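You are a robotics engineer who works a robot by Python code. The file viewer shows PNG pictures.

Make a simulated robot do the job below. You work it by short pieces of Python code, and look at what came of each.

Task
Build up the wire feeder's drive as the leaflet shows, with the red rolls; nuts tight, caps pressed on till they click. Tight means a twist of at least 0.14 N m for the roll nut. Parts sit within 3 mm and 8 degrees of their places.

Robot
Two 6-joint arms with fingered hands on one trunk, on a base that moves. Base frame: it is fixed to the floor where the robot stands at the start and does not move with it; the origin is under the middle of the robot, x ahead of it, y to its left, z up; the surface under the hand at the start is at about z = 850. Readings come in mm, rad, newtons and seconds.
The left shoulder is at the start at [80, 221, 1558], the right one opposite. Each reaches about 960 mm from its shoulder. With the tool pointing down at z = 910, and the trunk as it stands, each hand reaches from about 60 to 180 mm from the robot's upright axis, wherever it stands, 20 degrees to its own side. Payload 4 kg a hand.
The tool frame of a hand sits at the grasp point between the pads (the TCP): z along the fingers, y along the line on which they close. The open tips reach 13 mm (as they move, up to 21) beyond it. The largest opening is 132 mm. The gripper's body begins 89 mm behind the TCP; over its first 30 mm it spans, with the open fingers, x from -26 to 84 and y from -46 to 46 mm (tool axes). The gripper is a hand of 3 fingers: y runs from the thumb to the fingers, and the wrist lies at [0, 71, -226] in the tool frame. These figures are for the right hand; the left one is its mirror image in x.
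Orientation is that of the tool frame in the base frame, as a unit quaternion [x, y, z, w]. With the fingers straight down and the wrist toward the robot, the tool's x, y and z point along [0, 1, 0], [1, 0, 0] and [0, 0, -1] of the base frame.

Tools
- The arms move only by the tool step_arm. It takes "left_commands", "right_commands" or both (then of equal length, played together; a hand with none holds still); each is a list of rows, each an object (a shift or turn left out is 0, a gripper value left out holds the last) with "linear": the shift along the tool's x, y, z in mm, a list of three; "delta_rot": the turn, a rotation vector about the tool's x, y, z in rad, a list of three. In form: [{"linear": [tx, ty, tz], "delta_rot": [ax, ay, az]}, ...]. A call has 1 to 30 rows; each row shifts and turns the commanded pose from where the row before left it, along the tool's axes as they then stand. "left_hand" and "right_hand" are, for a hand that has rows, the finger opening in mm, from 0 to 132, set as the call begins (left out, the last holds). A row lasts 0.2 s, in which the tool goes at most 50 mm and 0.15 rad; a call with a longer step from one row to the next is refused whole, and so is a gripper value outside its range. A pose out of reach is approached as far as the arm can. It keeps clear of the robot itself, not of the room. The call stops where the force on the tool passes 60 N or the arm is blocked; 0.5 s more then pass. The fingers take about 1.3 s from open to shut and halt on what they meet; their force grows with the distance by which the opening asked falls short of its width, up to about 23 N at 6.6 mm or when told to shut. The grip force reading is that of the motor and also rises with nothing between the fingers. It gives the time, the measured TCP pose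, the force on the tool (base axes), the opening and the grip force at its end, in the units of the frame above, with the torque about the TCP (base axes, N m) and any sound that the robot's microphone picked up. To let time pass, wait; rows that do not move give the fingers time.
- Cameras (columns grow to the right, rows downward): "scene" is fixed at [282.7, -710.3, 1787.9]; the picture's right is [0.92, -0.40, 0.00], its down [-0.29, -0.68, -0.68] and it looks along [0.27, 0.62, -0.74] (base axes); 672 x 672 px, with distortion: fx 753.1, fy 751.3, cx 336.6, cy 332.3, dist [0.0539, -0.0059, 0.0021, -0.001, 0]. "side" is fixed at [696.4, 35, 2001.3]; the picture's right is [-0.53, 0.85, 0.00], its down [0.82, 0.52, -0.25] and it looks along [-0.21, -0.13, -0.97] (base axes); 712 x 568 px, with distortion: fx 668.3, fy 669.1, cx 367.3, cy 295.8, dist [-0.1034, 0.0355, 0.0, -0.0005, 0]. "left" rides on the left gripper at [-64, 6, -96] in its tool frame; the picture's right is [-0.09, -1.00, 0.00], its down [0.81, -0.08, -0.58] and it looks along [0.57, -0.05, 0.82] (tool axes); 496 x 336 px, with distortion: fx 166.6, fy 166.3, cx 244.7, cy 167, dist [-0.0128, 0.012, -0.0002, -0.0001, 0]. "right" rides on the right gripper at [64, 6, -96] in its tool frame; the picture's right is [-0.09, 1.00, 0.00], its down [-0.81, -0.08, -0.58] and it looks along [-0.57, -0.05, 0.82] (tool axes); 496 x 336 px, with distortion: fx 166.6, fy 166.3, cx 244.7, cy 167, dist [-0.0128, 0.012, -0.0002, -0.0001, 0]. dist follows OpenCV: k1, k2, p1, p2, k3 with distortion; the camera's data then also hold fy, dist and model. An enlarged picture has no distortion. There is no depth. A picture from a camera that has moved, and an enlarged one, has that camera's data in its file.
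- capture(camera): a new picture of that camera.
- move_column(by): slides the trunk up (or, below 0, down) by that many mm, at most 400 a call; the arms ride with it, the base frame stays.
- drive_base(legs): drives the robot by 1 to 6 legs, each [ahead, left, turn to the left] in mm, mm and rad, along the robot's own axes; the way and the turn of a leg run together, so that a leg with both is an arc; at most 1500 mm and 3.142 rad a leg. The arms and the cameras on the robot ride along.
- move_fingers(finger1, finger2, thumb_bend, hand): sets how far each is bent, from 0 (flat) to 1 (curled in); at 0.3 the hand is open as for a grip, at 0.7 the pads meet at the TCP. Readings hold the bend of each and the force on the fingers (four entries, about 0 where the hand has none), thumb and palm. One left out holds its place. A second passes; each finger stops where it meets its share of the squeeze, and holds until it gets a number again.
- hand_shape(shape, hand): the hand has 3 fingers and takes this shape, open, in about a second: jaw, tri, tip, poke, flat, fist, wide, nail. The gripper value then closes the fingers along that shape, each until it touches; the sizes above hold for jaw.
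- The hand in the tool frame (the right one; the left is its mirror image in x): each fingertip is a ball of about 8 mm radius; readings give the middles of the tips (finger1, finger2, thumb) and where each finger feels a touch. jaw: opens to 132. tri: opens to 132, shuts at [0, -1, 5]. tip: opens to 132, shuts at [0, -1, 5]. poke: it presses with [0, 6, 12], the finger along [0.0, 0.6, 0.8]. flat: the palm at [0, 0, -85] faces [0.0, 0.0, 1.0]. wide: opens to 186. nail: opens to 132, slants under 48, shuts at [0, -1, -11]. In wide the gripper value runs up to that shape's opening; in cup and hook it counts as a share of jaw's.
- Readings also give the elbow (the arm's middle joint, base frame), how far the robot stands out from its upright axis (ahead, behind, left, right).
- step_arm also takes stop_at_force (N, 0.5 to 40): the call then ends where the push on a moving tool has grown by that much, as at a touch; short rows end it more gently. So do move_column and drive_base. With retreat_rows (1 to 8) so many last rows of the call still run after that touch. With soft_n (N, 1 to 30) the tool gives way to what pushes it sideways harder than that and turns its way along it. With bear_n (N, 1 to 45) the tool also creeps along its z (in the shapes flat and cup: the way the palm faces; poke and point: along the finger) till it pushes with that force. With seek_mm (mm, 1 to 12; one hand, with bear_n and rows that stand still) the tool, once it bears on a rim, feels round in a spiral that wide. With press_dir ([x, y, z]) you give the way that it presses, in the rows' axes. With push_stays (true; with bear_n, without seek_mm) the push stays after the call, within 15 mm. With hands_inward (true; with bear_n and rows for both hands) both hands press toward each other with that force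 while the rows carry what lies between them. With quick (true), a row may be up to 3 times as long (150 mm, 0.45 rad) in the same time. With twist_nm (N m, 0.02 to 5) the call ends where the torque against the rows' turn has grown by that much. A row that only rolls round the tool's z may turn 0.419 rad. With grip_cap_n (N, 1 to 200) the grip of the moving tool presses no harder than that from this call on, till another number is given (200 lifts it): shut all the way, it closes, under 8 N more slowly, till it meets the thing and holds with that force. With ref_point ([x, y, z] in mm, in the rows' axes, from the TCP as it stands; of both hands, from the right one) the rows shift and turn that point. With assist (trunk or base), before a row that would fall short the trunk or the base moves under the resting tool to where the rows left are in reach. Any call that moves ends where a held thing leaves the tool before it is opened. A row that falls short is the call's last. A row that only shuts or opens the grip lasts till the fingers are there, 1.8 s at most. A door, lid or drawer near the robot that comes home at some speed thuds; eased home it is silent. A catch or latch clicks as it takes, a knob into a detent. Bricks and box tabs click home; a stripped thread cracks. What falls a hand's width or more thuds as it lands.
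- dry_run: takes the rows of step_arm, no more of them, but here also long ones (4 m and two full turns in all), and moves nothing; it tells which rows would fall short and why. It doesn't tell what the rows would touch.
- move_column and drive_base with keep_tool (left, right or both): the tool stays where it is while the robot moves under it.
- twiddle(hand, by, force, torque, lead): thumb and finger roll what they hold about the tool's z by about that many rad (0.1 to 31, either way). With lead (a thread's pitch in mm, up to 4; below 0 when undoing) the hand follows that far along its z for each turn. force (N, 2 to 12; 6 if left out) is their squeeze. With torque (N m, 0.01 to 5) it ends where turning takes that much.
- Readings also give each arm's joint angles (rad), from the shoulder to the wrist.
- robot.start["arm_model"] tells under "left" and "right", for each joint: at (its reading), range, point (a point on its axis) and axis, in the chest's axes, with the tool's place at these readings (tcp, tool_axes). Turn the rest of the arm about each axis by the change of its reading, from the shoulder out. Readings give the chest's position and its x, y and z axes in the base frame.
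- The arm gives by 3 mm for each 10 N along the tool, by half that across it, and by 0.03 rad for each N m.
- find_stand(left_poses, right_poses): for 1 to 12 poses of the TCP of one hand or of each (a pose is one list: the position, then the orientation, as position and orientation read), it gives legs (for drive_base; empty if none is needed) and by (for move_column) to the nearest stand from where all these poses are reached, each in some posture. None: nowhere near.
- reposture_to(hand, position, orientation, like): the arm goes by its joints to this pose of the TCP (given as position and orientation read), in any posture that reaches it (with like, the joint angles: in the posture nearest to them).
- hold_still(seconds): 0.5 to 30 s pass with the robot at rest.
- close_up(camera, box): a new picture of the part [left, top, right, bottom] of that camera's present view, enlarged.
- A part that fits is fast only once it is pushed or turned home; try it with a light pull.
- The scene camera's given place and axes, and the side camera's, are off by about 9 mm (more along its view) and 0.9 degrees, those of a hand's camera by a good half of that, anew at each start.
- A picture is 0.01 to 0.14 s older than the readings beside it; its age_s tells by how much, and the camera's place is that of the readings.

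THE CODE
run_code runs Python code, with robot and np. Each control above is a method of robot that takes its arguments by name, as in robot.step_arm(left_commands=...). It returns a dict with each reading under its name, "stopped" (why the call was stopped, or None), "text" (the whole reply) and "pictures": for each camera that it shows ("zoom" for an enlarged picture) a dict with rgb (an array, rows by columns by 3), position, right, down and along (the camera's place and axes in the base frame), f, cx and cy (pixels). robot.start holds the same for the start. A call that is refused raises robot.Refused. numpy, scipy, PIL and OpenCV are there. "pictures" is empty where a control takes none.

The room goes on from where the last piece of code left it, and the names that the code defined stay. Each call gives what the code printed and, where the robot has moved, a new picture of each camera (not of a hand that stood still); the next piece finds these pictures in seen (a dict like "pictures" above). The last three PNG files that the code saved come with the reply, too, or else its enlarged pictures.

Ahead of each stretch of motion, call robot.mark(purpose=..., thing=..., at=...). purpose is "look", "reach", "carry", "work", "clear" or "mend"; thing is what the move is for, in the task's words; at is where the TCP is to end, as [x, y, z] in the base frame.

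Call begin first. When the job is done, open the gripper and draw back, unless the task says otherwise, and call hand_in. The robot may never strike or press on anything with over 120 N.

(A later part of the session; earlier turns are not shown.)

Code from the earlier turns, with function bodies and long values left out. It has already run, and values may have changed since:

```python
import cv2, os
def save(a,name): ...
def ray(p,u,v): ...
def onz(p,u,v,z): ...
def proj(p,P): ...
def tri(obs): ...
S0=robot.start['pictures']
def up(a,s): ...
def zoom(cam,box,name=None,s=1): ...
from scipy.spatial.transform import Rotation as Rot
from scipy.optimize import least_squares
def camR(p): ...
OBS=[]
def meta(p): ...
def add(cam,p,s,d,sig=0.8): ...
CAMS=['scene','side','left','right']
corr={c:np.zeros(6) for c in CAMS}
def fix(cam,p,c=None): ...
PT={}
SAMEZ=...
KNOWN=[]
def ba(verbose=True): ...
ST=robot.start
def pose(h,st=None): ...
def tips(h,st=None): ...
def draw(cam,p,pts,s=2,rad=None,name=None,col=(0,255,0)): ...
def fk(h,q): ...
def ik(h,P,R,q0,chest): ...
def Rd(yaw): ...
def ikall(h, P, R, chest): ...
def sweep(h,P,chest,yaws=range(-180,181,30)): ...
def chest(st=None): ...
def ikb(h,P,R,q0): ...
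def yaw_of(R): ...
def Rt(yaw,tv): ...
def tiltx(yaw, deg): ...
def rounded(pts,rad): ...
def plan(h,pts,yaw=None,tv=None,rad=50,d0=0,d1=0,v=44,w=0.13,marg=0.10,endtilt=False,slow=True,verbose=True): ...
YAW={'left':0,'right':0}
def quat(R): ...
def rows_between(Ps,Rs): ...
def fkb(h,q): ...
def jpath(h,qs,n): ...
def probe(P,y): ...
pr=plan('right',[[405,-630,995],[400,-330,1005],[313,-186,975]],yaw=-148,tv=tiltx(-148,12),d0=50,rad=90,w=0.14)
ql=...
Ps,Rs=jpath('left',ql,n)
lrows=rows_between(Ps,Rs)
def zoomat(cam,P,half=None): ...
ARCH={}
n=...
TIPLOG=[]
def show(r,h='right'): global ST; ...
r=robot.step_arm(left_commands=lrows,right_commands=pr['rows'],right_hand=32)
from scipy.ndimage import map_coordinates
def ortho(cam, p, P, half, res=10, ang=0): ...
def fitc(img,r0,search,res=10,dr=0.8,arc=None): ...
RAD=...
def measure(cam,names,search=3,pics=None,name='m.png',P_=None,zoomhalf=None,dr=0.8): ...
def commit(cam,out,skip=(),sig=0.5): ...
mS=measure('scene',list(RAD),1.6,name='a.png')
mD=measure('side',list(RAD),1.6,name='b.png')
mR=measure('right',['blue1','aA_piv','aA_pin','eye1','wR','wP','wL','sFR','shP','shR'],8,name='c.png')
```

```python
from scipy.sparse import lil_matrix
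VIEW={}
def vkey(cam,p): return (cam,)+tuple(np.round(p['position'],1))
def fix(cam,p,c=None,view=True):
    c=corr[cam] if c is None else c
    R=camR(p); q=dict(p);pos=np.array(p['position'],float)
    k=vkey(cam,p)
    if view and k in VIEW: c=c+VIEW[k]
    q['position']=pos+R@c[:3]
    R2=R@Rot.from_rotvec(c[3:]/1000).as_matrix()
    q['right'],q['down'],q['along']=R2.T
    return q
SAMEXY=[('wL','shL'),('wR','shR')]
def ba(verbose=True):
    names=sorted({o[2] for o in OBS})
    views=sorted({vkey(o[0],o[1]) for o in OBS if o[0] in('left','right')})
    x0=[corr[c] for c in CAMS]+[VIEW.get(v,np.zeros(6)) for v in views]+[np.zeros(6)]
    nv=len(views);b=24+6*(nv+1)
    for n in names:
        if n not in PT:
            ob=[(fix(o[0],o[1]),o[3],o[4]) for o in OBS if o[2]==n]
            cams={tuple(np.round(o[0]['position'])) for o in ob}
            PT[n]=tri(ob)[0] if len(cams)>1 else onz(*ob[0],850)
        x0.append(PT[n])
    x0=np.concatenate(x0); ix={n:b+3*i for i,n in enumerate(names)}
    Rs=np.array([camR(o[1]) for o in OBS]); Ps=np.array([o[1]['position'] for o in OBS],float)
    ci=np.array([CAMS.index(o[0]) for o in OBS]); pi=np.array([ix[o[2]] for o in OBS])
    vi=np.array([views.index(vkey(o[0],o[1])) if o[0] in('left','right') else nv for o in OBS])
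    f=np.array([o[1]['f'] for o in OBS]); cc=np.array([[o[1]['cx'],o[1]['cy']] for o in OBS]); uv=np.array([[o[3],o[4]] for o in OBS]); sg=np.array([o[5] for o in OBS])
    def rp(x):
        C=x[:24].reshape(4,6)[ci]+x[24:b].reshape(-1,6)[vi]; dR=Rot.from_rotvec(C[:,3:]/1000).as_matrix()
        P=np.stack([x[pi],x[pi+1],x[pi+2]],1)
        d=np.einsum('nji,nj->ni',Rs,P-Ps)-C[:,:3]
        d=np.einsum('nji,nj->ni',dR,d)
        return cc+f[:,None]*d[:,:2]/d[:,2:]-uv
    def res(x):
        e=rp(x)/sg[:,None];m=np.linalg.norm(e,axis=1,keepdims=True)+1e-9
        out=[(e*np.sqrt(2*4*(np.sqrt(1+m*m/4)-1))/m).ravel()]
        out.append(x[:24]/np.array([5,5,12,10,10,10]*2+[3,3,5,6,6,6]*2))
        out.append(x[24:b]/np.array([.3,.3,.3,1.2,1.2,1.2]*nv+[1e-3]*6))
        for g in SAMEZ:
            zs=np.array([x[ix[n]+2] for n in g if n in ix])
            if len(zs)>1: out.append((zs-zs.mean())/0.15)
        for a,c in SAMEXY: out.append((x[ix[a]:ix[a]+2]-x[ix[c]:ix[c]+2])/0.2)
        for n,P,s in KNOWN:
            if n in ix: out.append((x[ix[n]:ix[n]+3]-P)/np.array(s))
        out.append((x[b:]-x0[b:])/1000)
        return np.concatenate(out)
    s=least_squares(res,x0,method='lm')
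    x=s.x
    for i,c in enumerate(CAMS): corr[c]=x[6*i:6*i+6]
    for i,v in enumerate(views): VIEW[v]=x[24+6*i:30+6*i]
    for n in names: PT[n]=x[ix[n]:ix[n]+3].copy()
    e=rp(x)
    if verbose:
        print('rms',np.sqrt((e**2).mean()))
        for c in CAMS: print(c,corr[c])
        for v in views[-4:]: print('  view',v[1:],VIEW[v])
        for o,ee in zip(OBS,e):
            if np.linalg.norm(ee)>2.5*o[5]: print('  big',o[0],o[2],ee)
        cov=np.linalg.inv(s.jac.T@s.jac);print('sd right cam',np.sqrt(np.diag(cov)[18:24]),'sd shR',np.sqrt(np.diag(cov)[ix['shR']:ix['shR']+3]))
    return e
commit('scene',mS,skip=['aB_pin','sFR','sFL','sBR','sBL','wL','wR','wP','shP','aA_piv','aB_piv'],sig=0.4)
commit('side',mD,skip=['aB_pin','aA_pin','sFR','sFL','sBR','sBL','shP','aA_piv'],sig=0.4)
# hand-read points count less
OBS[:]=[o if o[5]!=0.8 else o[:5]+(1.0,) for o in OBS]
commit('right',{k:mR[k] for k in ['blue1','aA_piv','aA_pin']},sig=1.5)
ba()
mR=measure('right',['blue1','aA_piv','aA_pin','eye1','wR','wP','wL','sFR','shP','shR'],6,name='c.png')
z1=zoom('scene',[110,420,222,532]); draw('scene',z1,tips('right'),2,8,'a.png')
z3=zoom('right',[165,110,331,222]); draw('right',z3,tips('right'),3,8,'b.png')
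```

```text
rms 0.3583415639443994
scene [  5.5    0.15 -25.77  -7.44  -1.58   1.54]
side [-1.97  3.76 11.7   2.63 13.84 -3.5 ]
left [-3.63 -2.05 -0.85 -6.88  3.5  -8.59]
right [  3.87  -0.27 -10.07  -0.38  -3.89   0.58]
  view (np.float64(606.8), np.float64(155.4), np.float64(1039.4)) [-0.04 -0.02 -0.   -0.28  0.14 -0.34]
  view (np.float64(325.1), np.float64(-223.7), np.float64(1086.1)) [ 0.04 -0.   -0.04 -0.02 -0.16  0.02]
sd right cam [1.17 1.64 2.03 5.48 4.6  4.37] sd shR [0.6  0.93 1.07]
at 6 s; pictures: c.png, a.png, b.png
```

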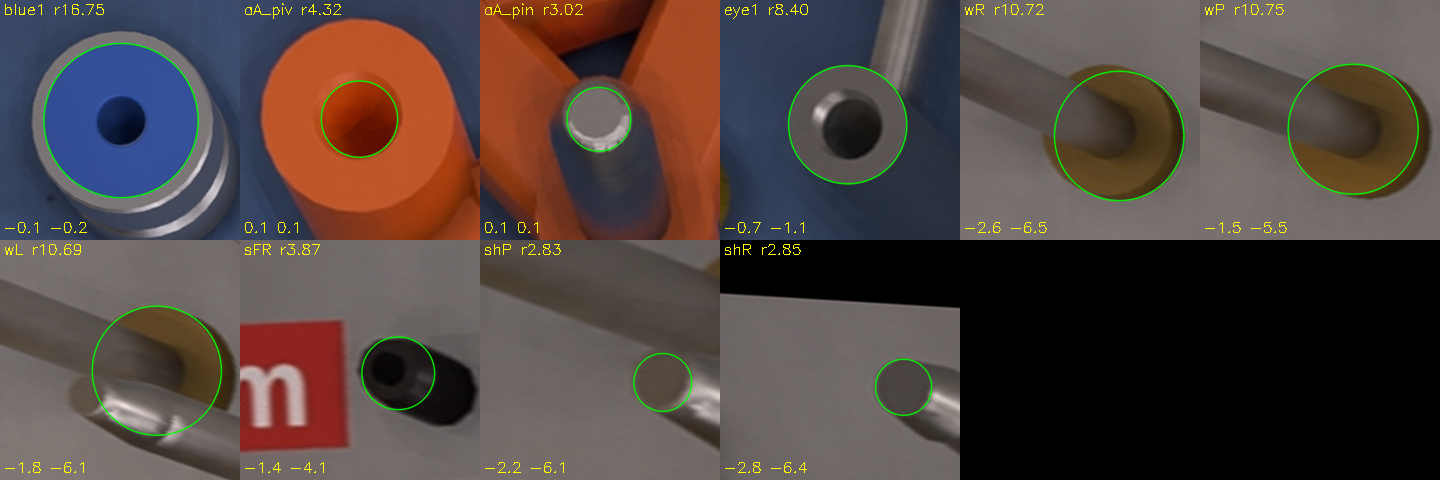

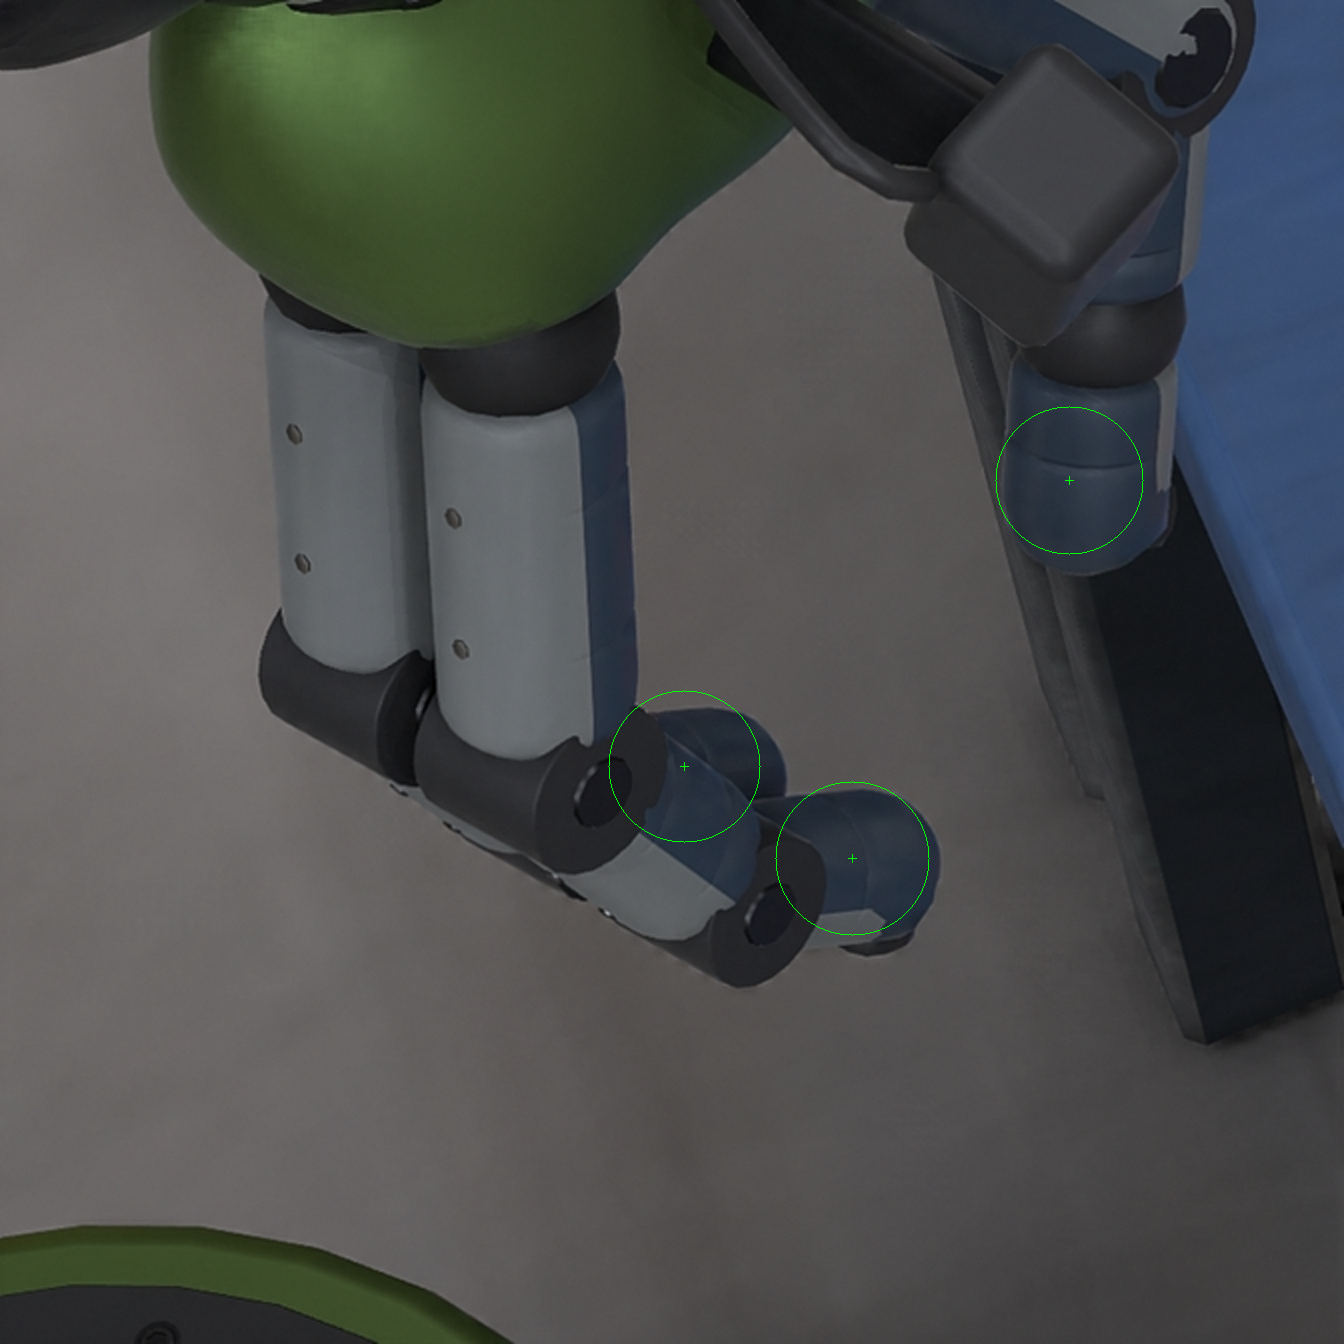

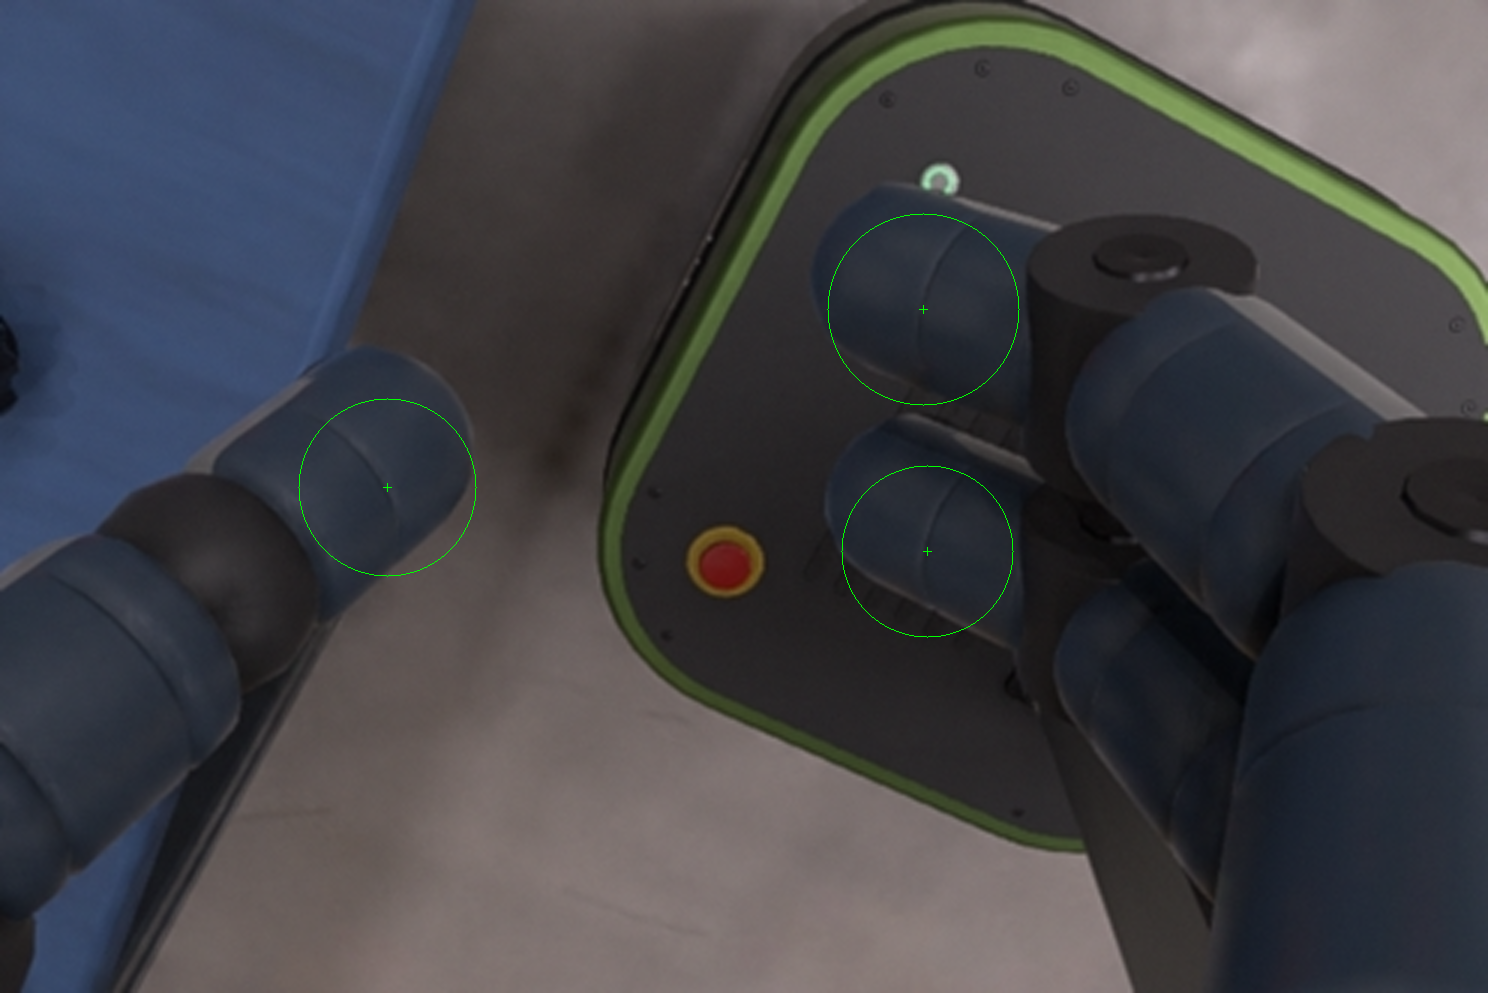

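```python
commit('right',{k:mR[k] for k in ['eye1','shP','shR']},sig=1.5)
tr=tips('right')
for n,P in [('Rf11',tr[0]),('Rf21',tr[1]),('Rth1',tr[2])]:
    KNOWN.append((n,P,[.6,.6,.6])); PT[n]=P.copy()
add('scene',z1,2,dict(Rth1=(1085,495),Rf11=(862,866),Rf21=(708,786)),2.5)
add('right',z3,3,dict(Rth1=(388,430),Rf11=(905,275),Rf21=(908,500)),2.5)
ba()
P,R=pose('right')
def totool(X): 
    P,R=pose('right');return R.T@(np.array(X)-P)
for n,a,b in [('DIP',(770,915),(1141,256)),('PIP',(604,793),(1495,495))]:
    X,e=tri([(fix('scene',z1),a[0]/2,a[1]/2),(fix('right',z3),b[0]/3,b[1]/3)]);print(n,totool(X),e)
def orthotool(cam,p,x,half=70,res=8,c=(0,-20)):
    q=fix(cam,p);P,R=pose('right');n=int(2*half*res);g=(np.arange(n)-n/2)/res
    X=P+R[:,0]*x+(g[None,:,None]+c[0])*R[:,1]+(g[:,None,None]+c[1])*R[:,2]
    uv=proj(q,X)-.5;im=cv2.remap(p['rgb'],uv[...,0].astype(np.float32),uv[...,1].astype(np.float32),cv2.INTER_CUBIC)
    for k in range(-half,half,10):
        i=int(k*res+n/2);cv2.line(im,(i,0),(i,n),(90,160,90),1);cv2.line(im,(0,i),(n,i),(90,160,90),1)
        cv2.putText(im,str(k+c[0]),(i+2,12),0,0.45,(255,255,0),1);cv2.putText(im,str(k+c[1]),(2,i-2),0,0.45,(255,255,0),1)
    return im
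z4=zoom('right',[60,80,420,322])
save(np.hstack([orthotool('right',z4,12,80,5),orthotool('right',z4,0,80,5)]),'a.png')
for n in ['white','brass','green','shL','shR','shP','wP','pvL','pvR','tpL','tpR','red1','g1','pin','blk1','yc1','nut1','eye1','aA_piv','aA_pin','rl_fl']: print(n,PT[n])
```

```text
rms 0.7019172394576328
scene [  3.58  -1.1  -25.49  -7.82  -0.65   2.61]
side [-1.09  4.17 11.41  3.12 14.13 -2.21]
left [-3.43 -1.2  -0.77 -6.93  3.15 -6.99]
right [  4.12   2.93 -13.81  -2.65   1.13   6.8 ]
  view (np.float64(606.8), np.float64(155.4), np.float64(1039.4)) [-0.03 -0.01 -0.   -0.28  0.13 -0.28]
  view (np.float64(325.1), np.float64(-223.7), np.float64(1086.1)) [ 0.04  0.03 -0.05 -0.11  0.05  0.27]
sd right cam [0.7  0.68 1.27 2.14 3.26 2.07] sd shR [0.52 0.8  0.78]
DIP [ 20.45  38.53 -11.08] [0.30031451716071594, 0.3003145171606325]
PIP [ 22.16  48.84 -45.08] [0.574611905318731, 0.5746119053186853]
white [ 533.12 -184.83  883.15]
brass [375.54 183.58 883.16]
green [ 825.32 -332.11  878.25]
shL [504.51 244.86 957.72]
shR [507.27 165.15 957.75]
shP [481.25 203.9  941.64]
wP [481.31 204.23 922.6 ]
pvL [583.17 229.58 952.75]
pvR [584.7  185.76 952.75]
tpL [546.94 298.13 945.72]
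tpR [553.2  114.91 945.74]
red1 [386.44  86.64 865.92]
g1 [431.45 -12.26 863.99]
pin [ 535.82 -267.66  863.93]
blk1 [ 727.83 -301.6   866.1 ]
yc1 [540.88  35.78 864.59]
nut1 [409.69 -98.7  874.31]
eye1 [536.62  -6.8  867.94]
aA_piv [ 448.42 -172.47  873.55]
aA_pin [ 418.28 -201.3   887.65]
rl_fl [450.25 153.12 922.2 ]
at 6 s; pictures: a.png
```

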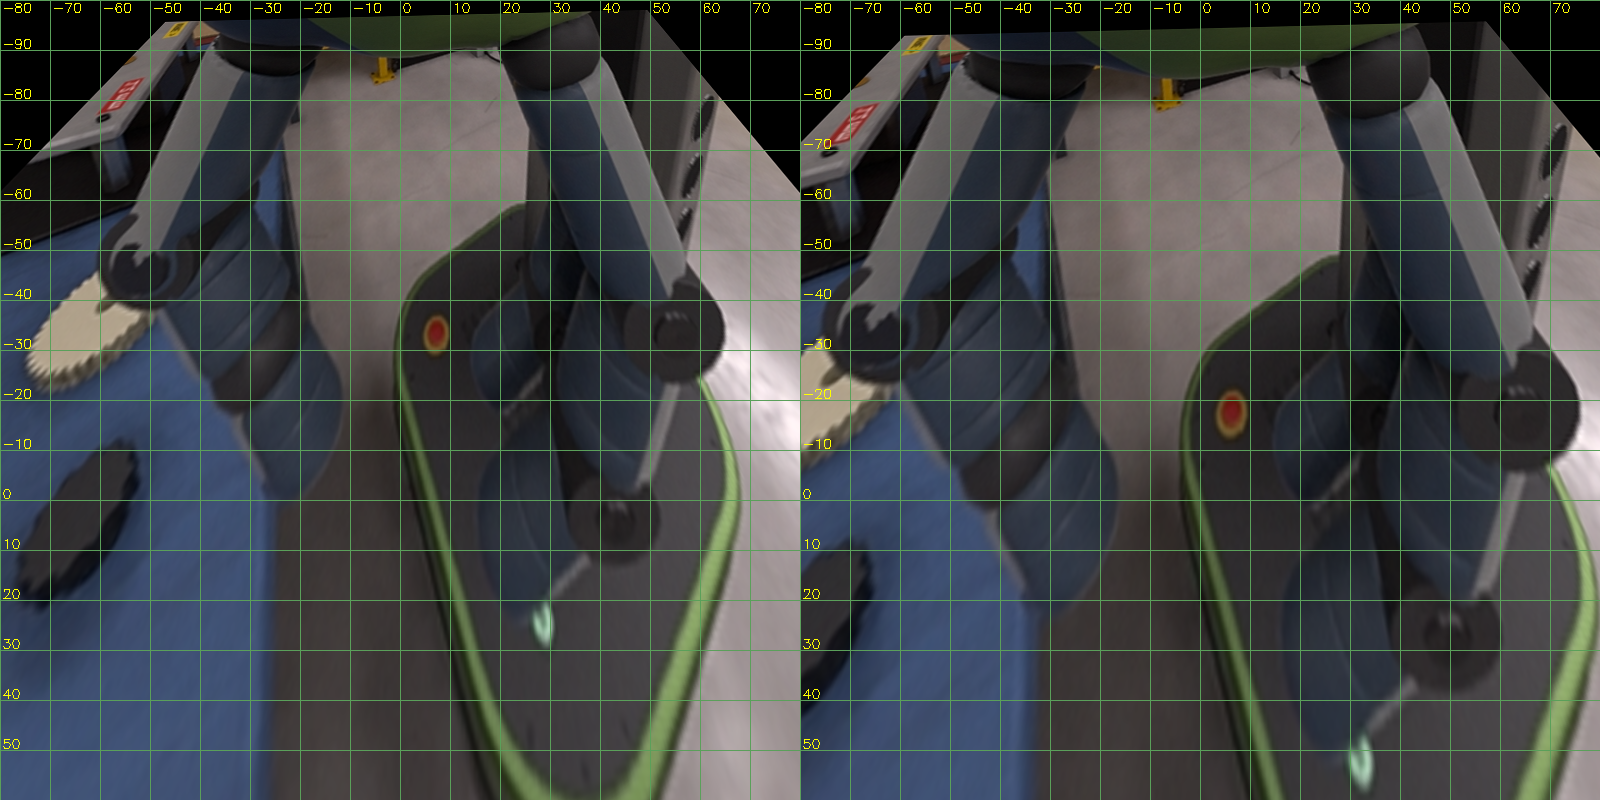

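```python
robot.mark(purpose='reach',thing='white wire guide',at=[528,-183,979])
r=show(robot.drive_base(legs=[[220,0,0]]))
print(r['robot x, y, heading'],r['chest position'],r['left_position'])
def visible(cam,names):
    p=fix(cam,robot.capture(camera=cam)['pictures'][cam]);o=[]
    for n in names:
        d=(PT[n]-p['position'])@p['along']
        if d<20: continue
        u,v=proj(p,PT[n])
        if 12<u<484 and 10<v<290: o.append(n)
    return o
vis=visible('right',[n for n in RAD if n[0]!='w' and n[:2] not in('sF','sB') and not n.endswith('_pin')]);print(vis)
mR=measure('right',vis,3,name='c.png')
```

```text
t 8.9 stopped: None | P [ 528.9 -183.9  979.5] yaw -147.9 tilt [-10.08  -6.37  -0.  ] | F [-0.1, 1.1, 0.5] T [-0.04, -0.02, -0.02] | open 31.8 grip 0.1
   tips [[12.4, 23.1, 5.1], [-12.7, 23.1, 4.9], [-0.3, -24.9, 3.9]] ff [0.0, 0.0, 0.1, 0.0, 0.0, 0.0] q [-0.255, -0.642, 0.0, 2.218, 0.058, -0.852, 2.738]
[220.5, 1.8, 0.002] [221.2, 2.0, 1557.4] [408.3, 783.3, 1080.9]
['red1', 'red2', 'blue1', 'g1', 'g2', 'pin', 'eye1', 'aA_piv', 'aB_piv']
at 9 s; pictures: scene, right, left, side, c.png
```

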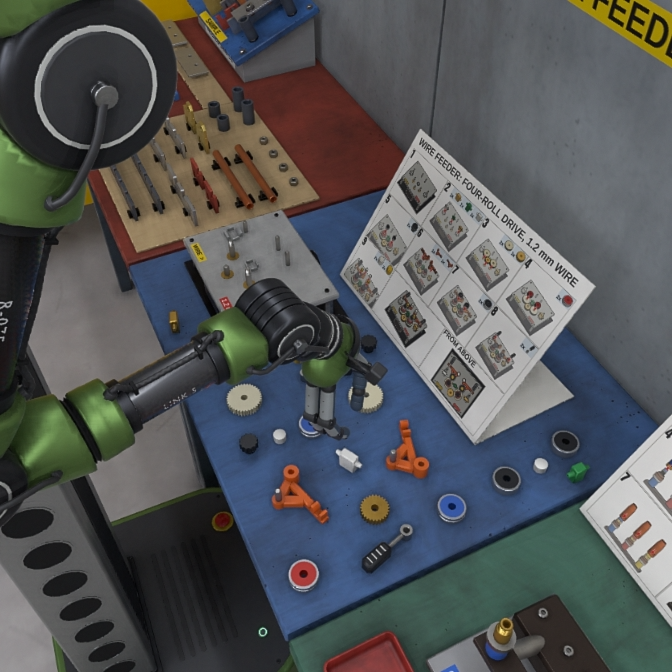

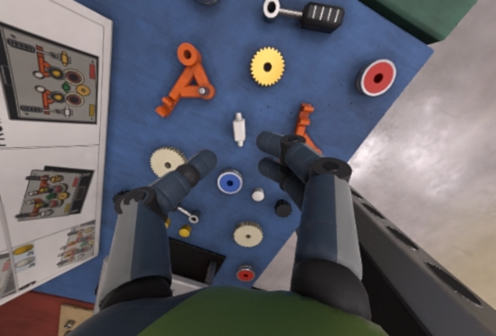

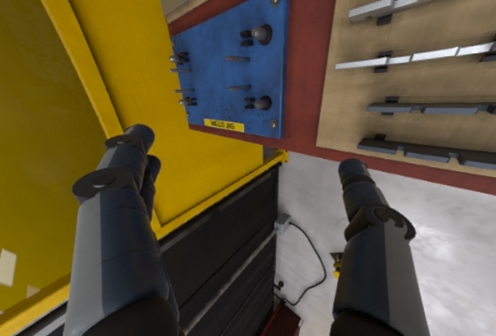

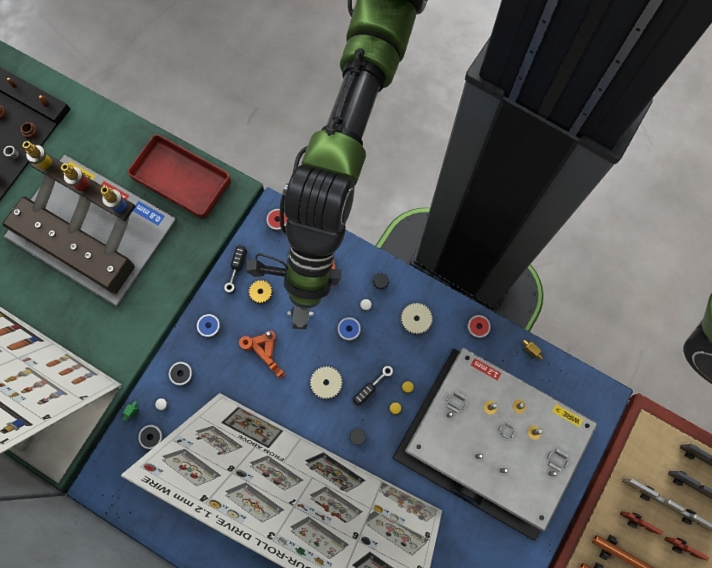

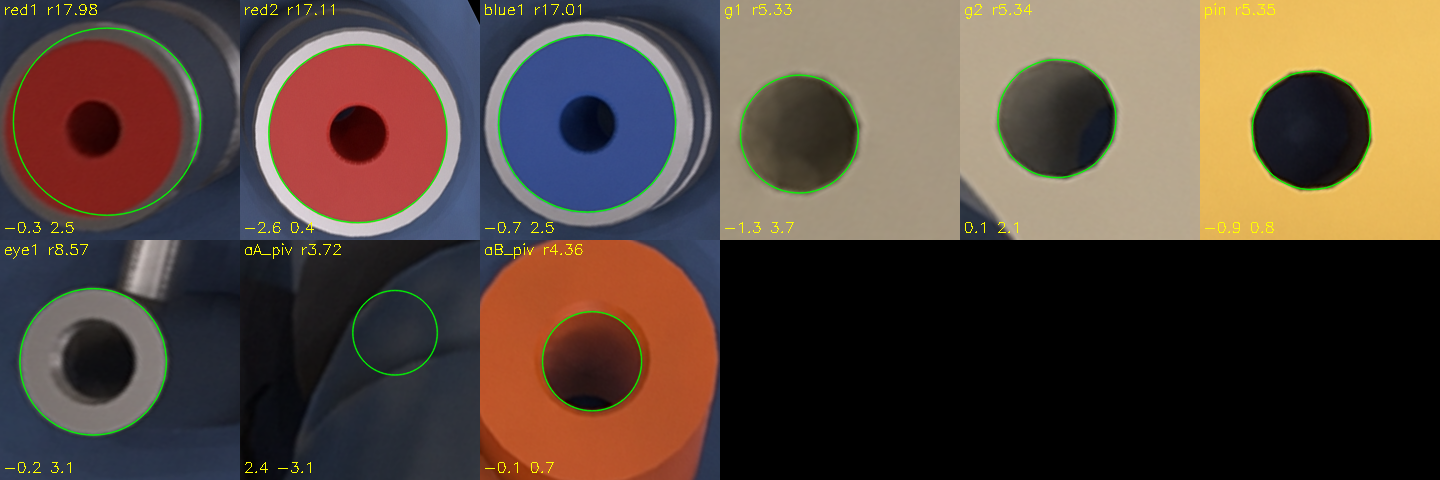

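```python
import inspect
commit('right',mR,skip=['red1','aA_piv'],sig=1.0)
VSIG=[.6,.6,.6,1.5,1.5,1.5]
def ba(verbose=True):
    names=sorted({o[2] for o in OBS})
    views=[]
    for o in OBS:
        if o[0] in('left','right') and vkey(o[0],o[1]) not in views: views.append(vkey(o[0],o[1]))
    x0=[corr[c] for c in CAMS]+[VIEW.get(v,np.zeros(6)) for v in views]+[np.zeros(6)]
    nv=len(views);b=24+6*(nv+1)
    for n in names:
        if n not in PT:
            ob=[(fix(o[0],o[1]),o[3],o[4]) for o in OBS if o[2]==n]
            cams={tuple(np.round(o[0]['position'])) for o in ob}
            PT[n]=tri(ob)[0] if len(cams)>1 else onz(*ob[0],850)
        x0.append(PT[n])
    x0=np.concatenate(x0); ix={n:b+3*i for i,n in enumerate(names)}
    Rs=np.array([camR(o[1]) for o in OBS]); Ps=np.array([o[1]['position'] for o in OBS],float)
    ci=np.array([CAMS.index(o[0]) for o in OBS]); pi=np.array([ix[o[2]] for o in OBS])
    vi=np.array([views.index(vkey(o[0],o[1])) if o[0] in('left','right') else nv for o in OBS])
    f=np.array([o[1]['f'] for o in OBS]); cc=np.array([[o[1]['cx'],o[1]['cy']] for o in OBS]); uv=np.array([[o[3],o[4]] for o in OBS]); sg=np.array([o[5] for o in OBS])
    def rp(x):
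        C=x[:24].reshape(4,6)[ci]+x[24:b].reshape(-1,6)[vi]; dR=Rot.from_rotvec(C[:,3:]/1000).as_matrix()
        P=np.stack([x[pi],x[pi+1],x[pi+2]],1)
        d=np.einsum('nji,nj->ni',Rs,P-Ps)-C[:,:3]
        d=np.einsum('nji,nj->ni',dR,d)
        return cc+f[:,None]*d[:,:2]/d[:,2:]-uv
    def res(x):
        e=rp(x)/sg[:,None];m=np.linalg.norm(e,axis=1,keepdims=True)+1e-5
        out=[(e*np.sqrt(2/(np.sqrt(1+m*m/4)+1))).ravel()]
        out.append(x[:24]/np.array([6,6,20,10,10,10]*2+[3.5,3.5,10,6,6,6]*2))
        out.append(x[24:b]/np.array(VSIG*nv+[1e-3]*6))
        for g in SAMEZ:
            zs=np.array([x[ix[n]+2] for n in g if n in ix])
            if len(zs)>1: out.append((zs-zs.mean())/0.15)
        for a,c in SAMEXY: out.append((x[ix[a]:ix[a]+2]-x[ix[c]:ix[c]+2])/0.2)
        for n,P,s in KNOWN:
            if n in ix: out.append((x[ix[n]:ix[n]+3]-P)/np.array(s))
        out.append((x[b:]-x0[b:])/1000)
        return np.concatenate(out)
    x=x0.copy()
    for it in range(8):
        r0=res(x);J=np.empty((len(r0),len(x)))
        for k in range(len(x)):
            xx=x.copy();xx[k]+=1e-4;J[:,k]=(res(xx)-r0)/1e-4
        d=-np.linalg.solve(J.T@J+1e-6*np.eye(len(x)),J.T@r0);x+=d
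        if np.abs(d).max()<0.01: break
    for i,c in enumerate(CAMS): corr[c]=x[6*i:6*i+6]
    for i,v in enumerate(views): VIEW[v]=x[24+6*i:30+6*i]
    for n in names: PT[n]=x[ix[n]:ix[n]+3].copy()
    e=rp(x)
    if verbose:
        print('rms',np.sqrt((e**2).mean()).round(2),'right',corr['right'],'shR',PT['shR'])
        for v in views[-3:]: print('  view',np.array(v[1:]),VIEW[v])
        for o,ee in zip(OBS,e):
            if np.linalg.norm(ee)>3*o[5]: print('  big',o[0],o[2],ee)
        cov=np.linalg.inv(J.T@J);print('  sd right cam',np.sqrt(np.diag(cov)[18:24]),'sd shR',np.sqrt(np.diag(cov)[ix['shR']:ix['shR']+3]))
    return e
ba()
def gridded(img,half,res=10,step=5,label=''):
    im=np.ascontiguousarray(img.copy());n=im.shape[0];c=(n-1)/2;ov=im.copy()
    for k in np.arange(-(half//step)*step,half+1,step):
        i=int(round(c+k*res));col=(255,60,60) if k==0 else (0,220,0)
        cv2.line(ov,(i,0),(i,n),col,1);cv2.line(ov,(0,i),(n,i),col,1)
    im=cv2.addWeighted(im,0.7,ov,0.3,0)
    for k in np.arange(-(half//step)*step,half+1,step):
        i=int(round(c+k*res))
        if k%(2*step)==0:
            cv2.putText(im,str(int(k)),(i-8,11),0,0.4,(255,255,0),1);cv2.putText(im,str(int(-k)),(1,i+4),0,0.4,(255,255,0),1)
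    cv2.putText(im,label,(25,n-8),0,0.55,(255,255,0),1)
    return im
def platefr():
    e=(PT['shL']-PT['shR'])[:2]+(PT['tpL']-PT['tpR'])[:2]
    ang=np.degrees(np.arctan2(e[1],e[0]))-90;a=np.radians(ang)
    eu=np.array([np.sin(a),-np.cos(a),0]);ev=np.array([np.cos(a),np.sin(a),0])
    O=(PT['shL']+PT['shR'])/2+20*ev;O[2]=PT['rl_fl'][2]-0.2
    return O,eu,ev,ang
O,EU,EV,PANG=platefr();print(O,PANG)
def uvz(P): d=np.array(P)-O;return np.array([d@EU,d@EV,d[2]])
def PL(u,v,z=0): return O+u*EU+v*EV+np.array([0,0,z])
for n in ['shL','shR','shP','wP','pvL','pvR','tpL','tpR']: print(n,uvz(PT[n]))
t=[]
for cam in ('side','scene'):
    row=[]
    for u in (-91.5,0,91.5):
        P=PL(u,0,0);ARCH[cam,'sock',u]=p=zoomat(cam,P);row.append(gridded(ortho(cam,p,P,24,10,PANG),24,label=cam+' %d'%u))
    t.append(np.hstack(row))
save(np.vstack(t),'a.png')
t=[]
for n,ang in (('white',32),('brass',-12),('green',-90)):
    t.append(np.vstack([gridded(ortho(cam,ARCH[cam,n],PT[n],24,10,ang),24,label=cam+' '+n) for cam in('side','scene')]))
save(np.hstack(t),'b.png')
zw=zoomat('right',PT['white']);save(up(zw['rgb'],2),'c.png')
```

```text
rms 0.74 right [  4.58   1.88 -12.74  -2.    -1.13   3.78] shR [507.16 165.17 957.99]
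  view [ 606.8  155.4 1039.4] [-0.1  -0.03 -0.   -0.43  0.2  -0.43]
  view [ 325.1 -223.7 1086.1] [-0.01  0.6  -0.32 -0.79 -0.5   1.17]
  view [ 544.8 -223.2 1087. ] [ 0.15 -0.55  0.27  0.66  0.43 -0.93]
  sd right cam [0.66 0.66 0.87 1.8  1.9  1.61] sd shR [0.52 0.79 0.78]
[525.77 205.7  922.26] 1.9730784239990413
shL [-39.87 -20.01  35.71]
shR [ 39.87 -19.99  35.73]
shP [  0.23 -44.7   19.6 ]
wP [ -0.05 -44.59   0.6 ]
pvL [-21.91  58.08  30.75]
pvR [21.93 58.1  30.75]
tpL [-91.65  24.22  23.73]
tpR [91.66 24.2  23.74]
at 9 s; pictures: a.png, b.png, c.png
```

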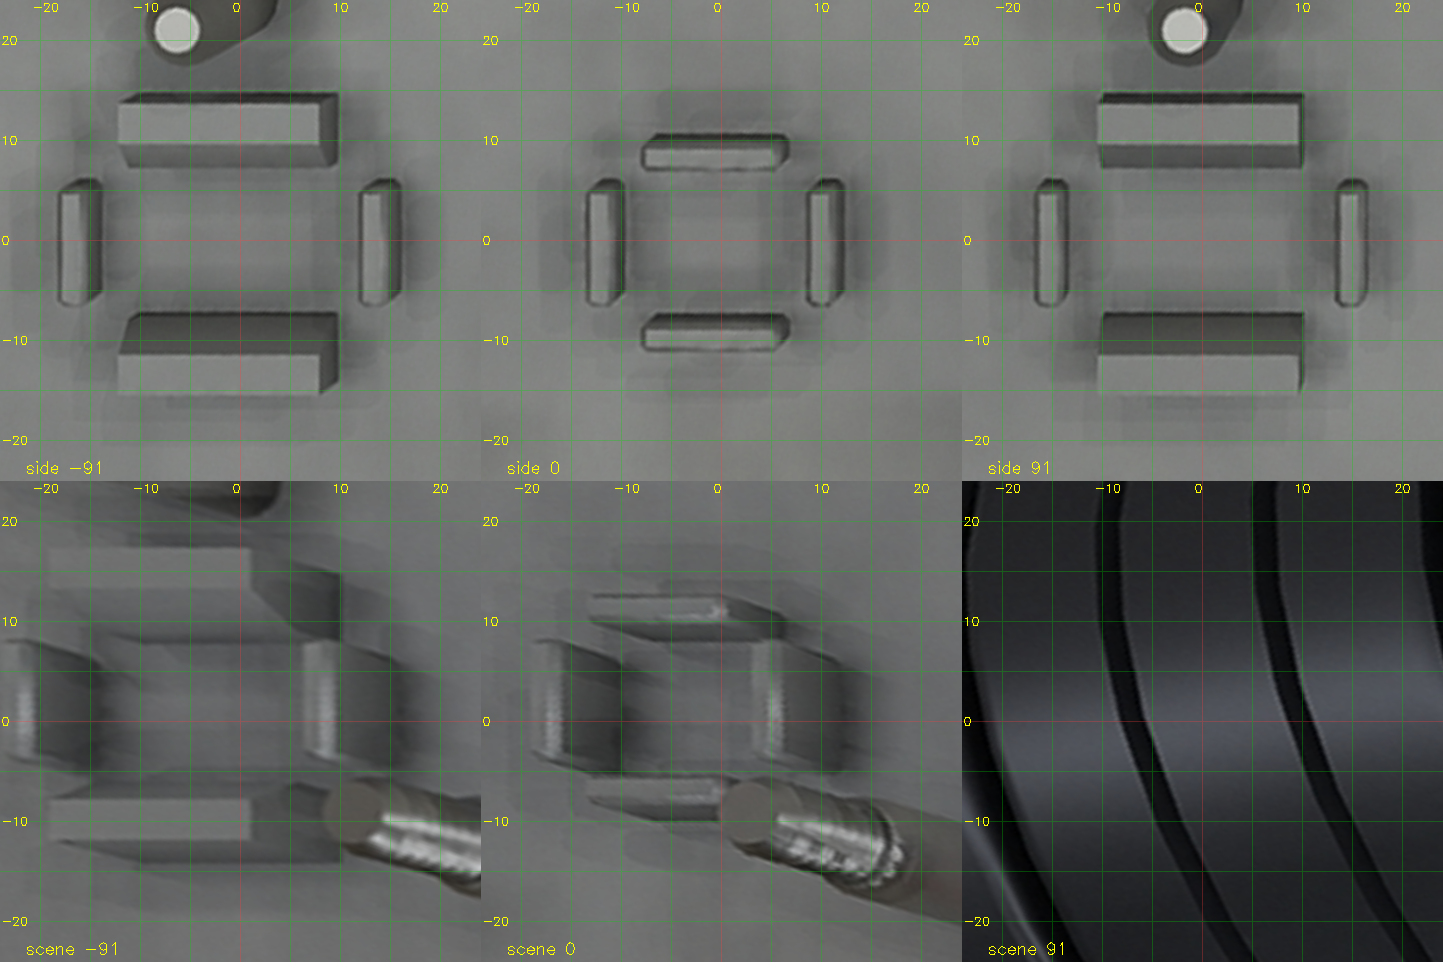

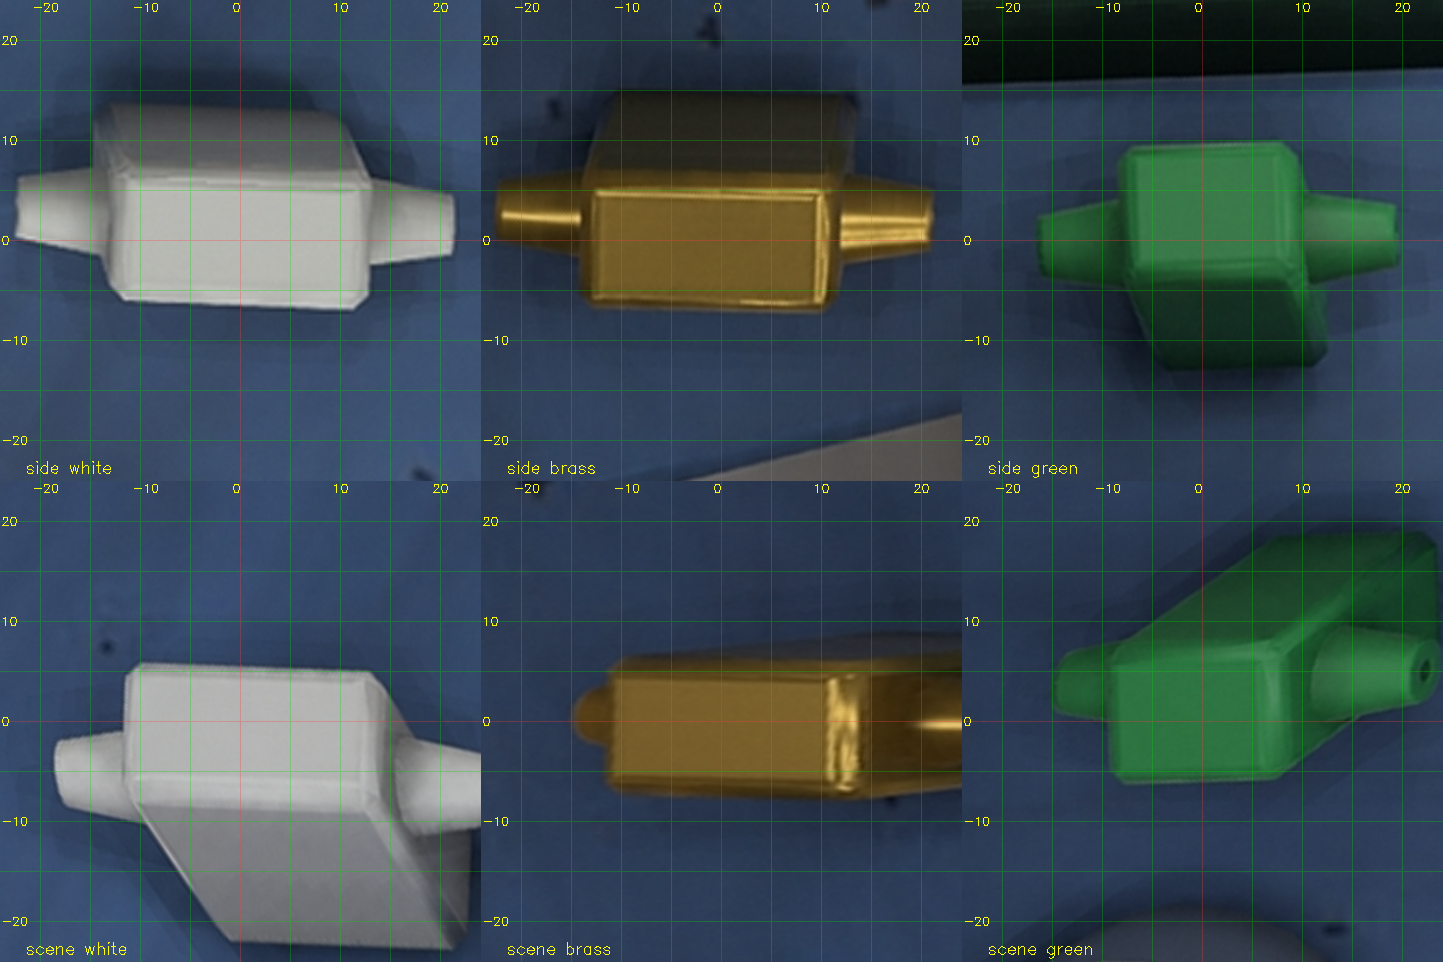

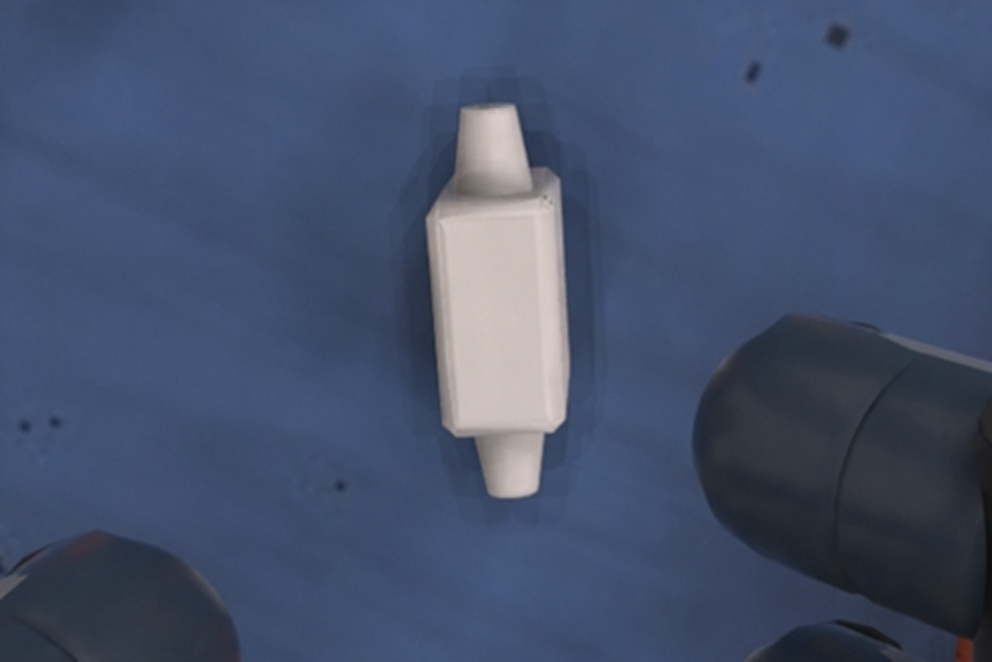

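```python
def oray(cam,p,P,ang,a,b):
    t=np.radians(ang);X=np.array(P)+a*np.array([np.sin(t),-np.cos(t),0])+b*np.array([np.cos(t),np.sin(t),0])
    u,v=proj(fix(cam,p),X);return (cam,p,u,v)
for n,ang,s1,s2 in (('white',32,(-.1,-.1),(.2,-.3)),('brass',-12,(-1,-.6),(.2,-.6)),('green',-90,(1,3.5),(-1.5,.1))):
    ob=[oray('side',ARCH['side',n],PT[n],ang,*s1),oray('scene',ARCH['scene',n],PT[n],ang,*s2)]
    OBS[:]=[o for o in OBS if o[2]!=n]
    for c,p,u,v in ob: OBS.append((c,meta(p),n,u,v,0.7))
    PT[n]=tri([(fix(c,p),u,v) for c,p,u,v in ob])[0];print(n,PT[n])
# nominal mount of the right camera
p=robot.capture(camera='right')['pictures']['right'];P,R=pose('right')
P0,R0=pose('right',robot.start)
RM=Rot.from_matrix([R.T@camR(p),R0.T@camR(S0['right'])]).mean().as_matrix();TM=np.array([64,6,-96.])
print(RM.T.round(3),R.T@(p['position']-P),R0.T@(S0['right']['position']-P0))
def hand(p=None):
    # tool pose as the (localised) hand camera gives it
    p=p or robot.capture(camera='right')['pictures']['right']
    q=fix('right',p);Rc=np.stack([q['right'],q['down'],q['along']],1)
    c=corr['right'];Rn=Rc@Rot.from_rotvec(c[3:]/1000).as_matrix().T;pn=q['position']-Rn@c[:3]
    R=Rn@RM.T;return pn-R@TM,R
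print(hand()[0],P)
GP=np.array([0,-0.8,4.5])
def run(pl,**kw):
    rows=pl['rows'];h=pl['h']
    t=robot.dry_run(**{h+'_commands':rows[:30]})['text'].split('\n')[0]
    if 'short' in t: raise Exception(t)
    r=robot.step_arm(**{h+'_commands':rows[:30]},**kw)
    if len(rows)>30 and not r['stopped']:
        kw.pop(h+'_hand',None);r=robot.step_arm(**{h+'_commands':rows[30:]},**kw)
    YAW[h]=pl['yaw'];return show(r,h)
def planT(pts,yaw,tv=None,**kw):
    # like plan, with points in the camera-true frame
    off=pose('right')[0]-hand()[0]
    return plan('right',[np.array(p,float)+off for p in pts],yaw=yaw,tv=tv,**kw)
def tcp_for(G,yaw,tv=np.zeros(3),gp=None): return np.array(G,float)-Rt(yaw,tv)@(GP if gp is None else gp)
def still(n=1): return [dict(linear=[0,0,0]) for _ in range(n)]
def grip(cap=12,op=0): return show(robot.step_arm(right_commands=still(1),right_hand=op,grip_cap_n=cap))
yw=-150;tv=tiltx(yw,12);T=tcp_for(PT['white']+[0,0,-6],yw,tv)
robot.mark(purpose='reach',thing='white wire guide',at=list(T))
pl=planT([T+[0,0,40],T],yw,tv,d1=30)
run(pl)
print(hand()[0],T)
zw=zoom('right',[200,110,324,194]);draw('right',zw,{'w':PT['white']},2,name='a.png')
```

```text
white [ 532.96 -184.89  883.06]
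brass [374.84 184.76 882.22]
green [ 823.88 -334.05  883.23]
[[-0.09  1.    0.  ]
 [-0.82 -0.08 -0.57]
 [-0.57 -0.05  0.82]] [ 63.05   7.38 -96.56] [ 63.66   3.36 -98.49]
[ 527.22 -184.04  979.43] [ 528.9 -183.9  979.5]
plan right: 5 rows, L 98, tilt max 0 deg, worst margin (np.float64(0.23), 6, 4), ik err 0.0, q end [-0.25 -0.56  0.    1.89  0.04 -0.61  2.77]
t 10.4 stopped: None | P [ 533.2 -184.2  881. ] yaw -149.8 tilt [-10.53  -5.86  -0.  ] | F [-0.8, -0.1, -0.7] T [0.0, -0.02, 0.01] | open 31.8 grip 0.0
   tips [[12.4, 23.1, 5.1], [-12.7, 23.1, 4.9], [-0.3, -24.9, 3.9]] ff [0.1, 0.0, 0.0, 0.0, 0.0, 0.0] q [-0.264, -0.565, 0.0, 1.892, 0.024, -0.604, 2.786]
   >> right joints allow a turn about the tool's z of: [0.0, -2.269]
[ 532.66 -185.16  882.1 ] [ 531.8  -184.48  881.46]
at 10 s; pictures: scene, right, side, a.png
```

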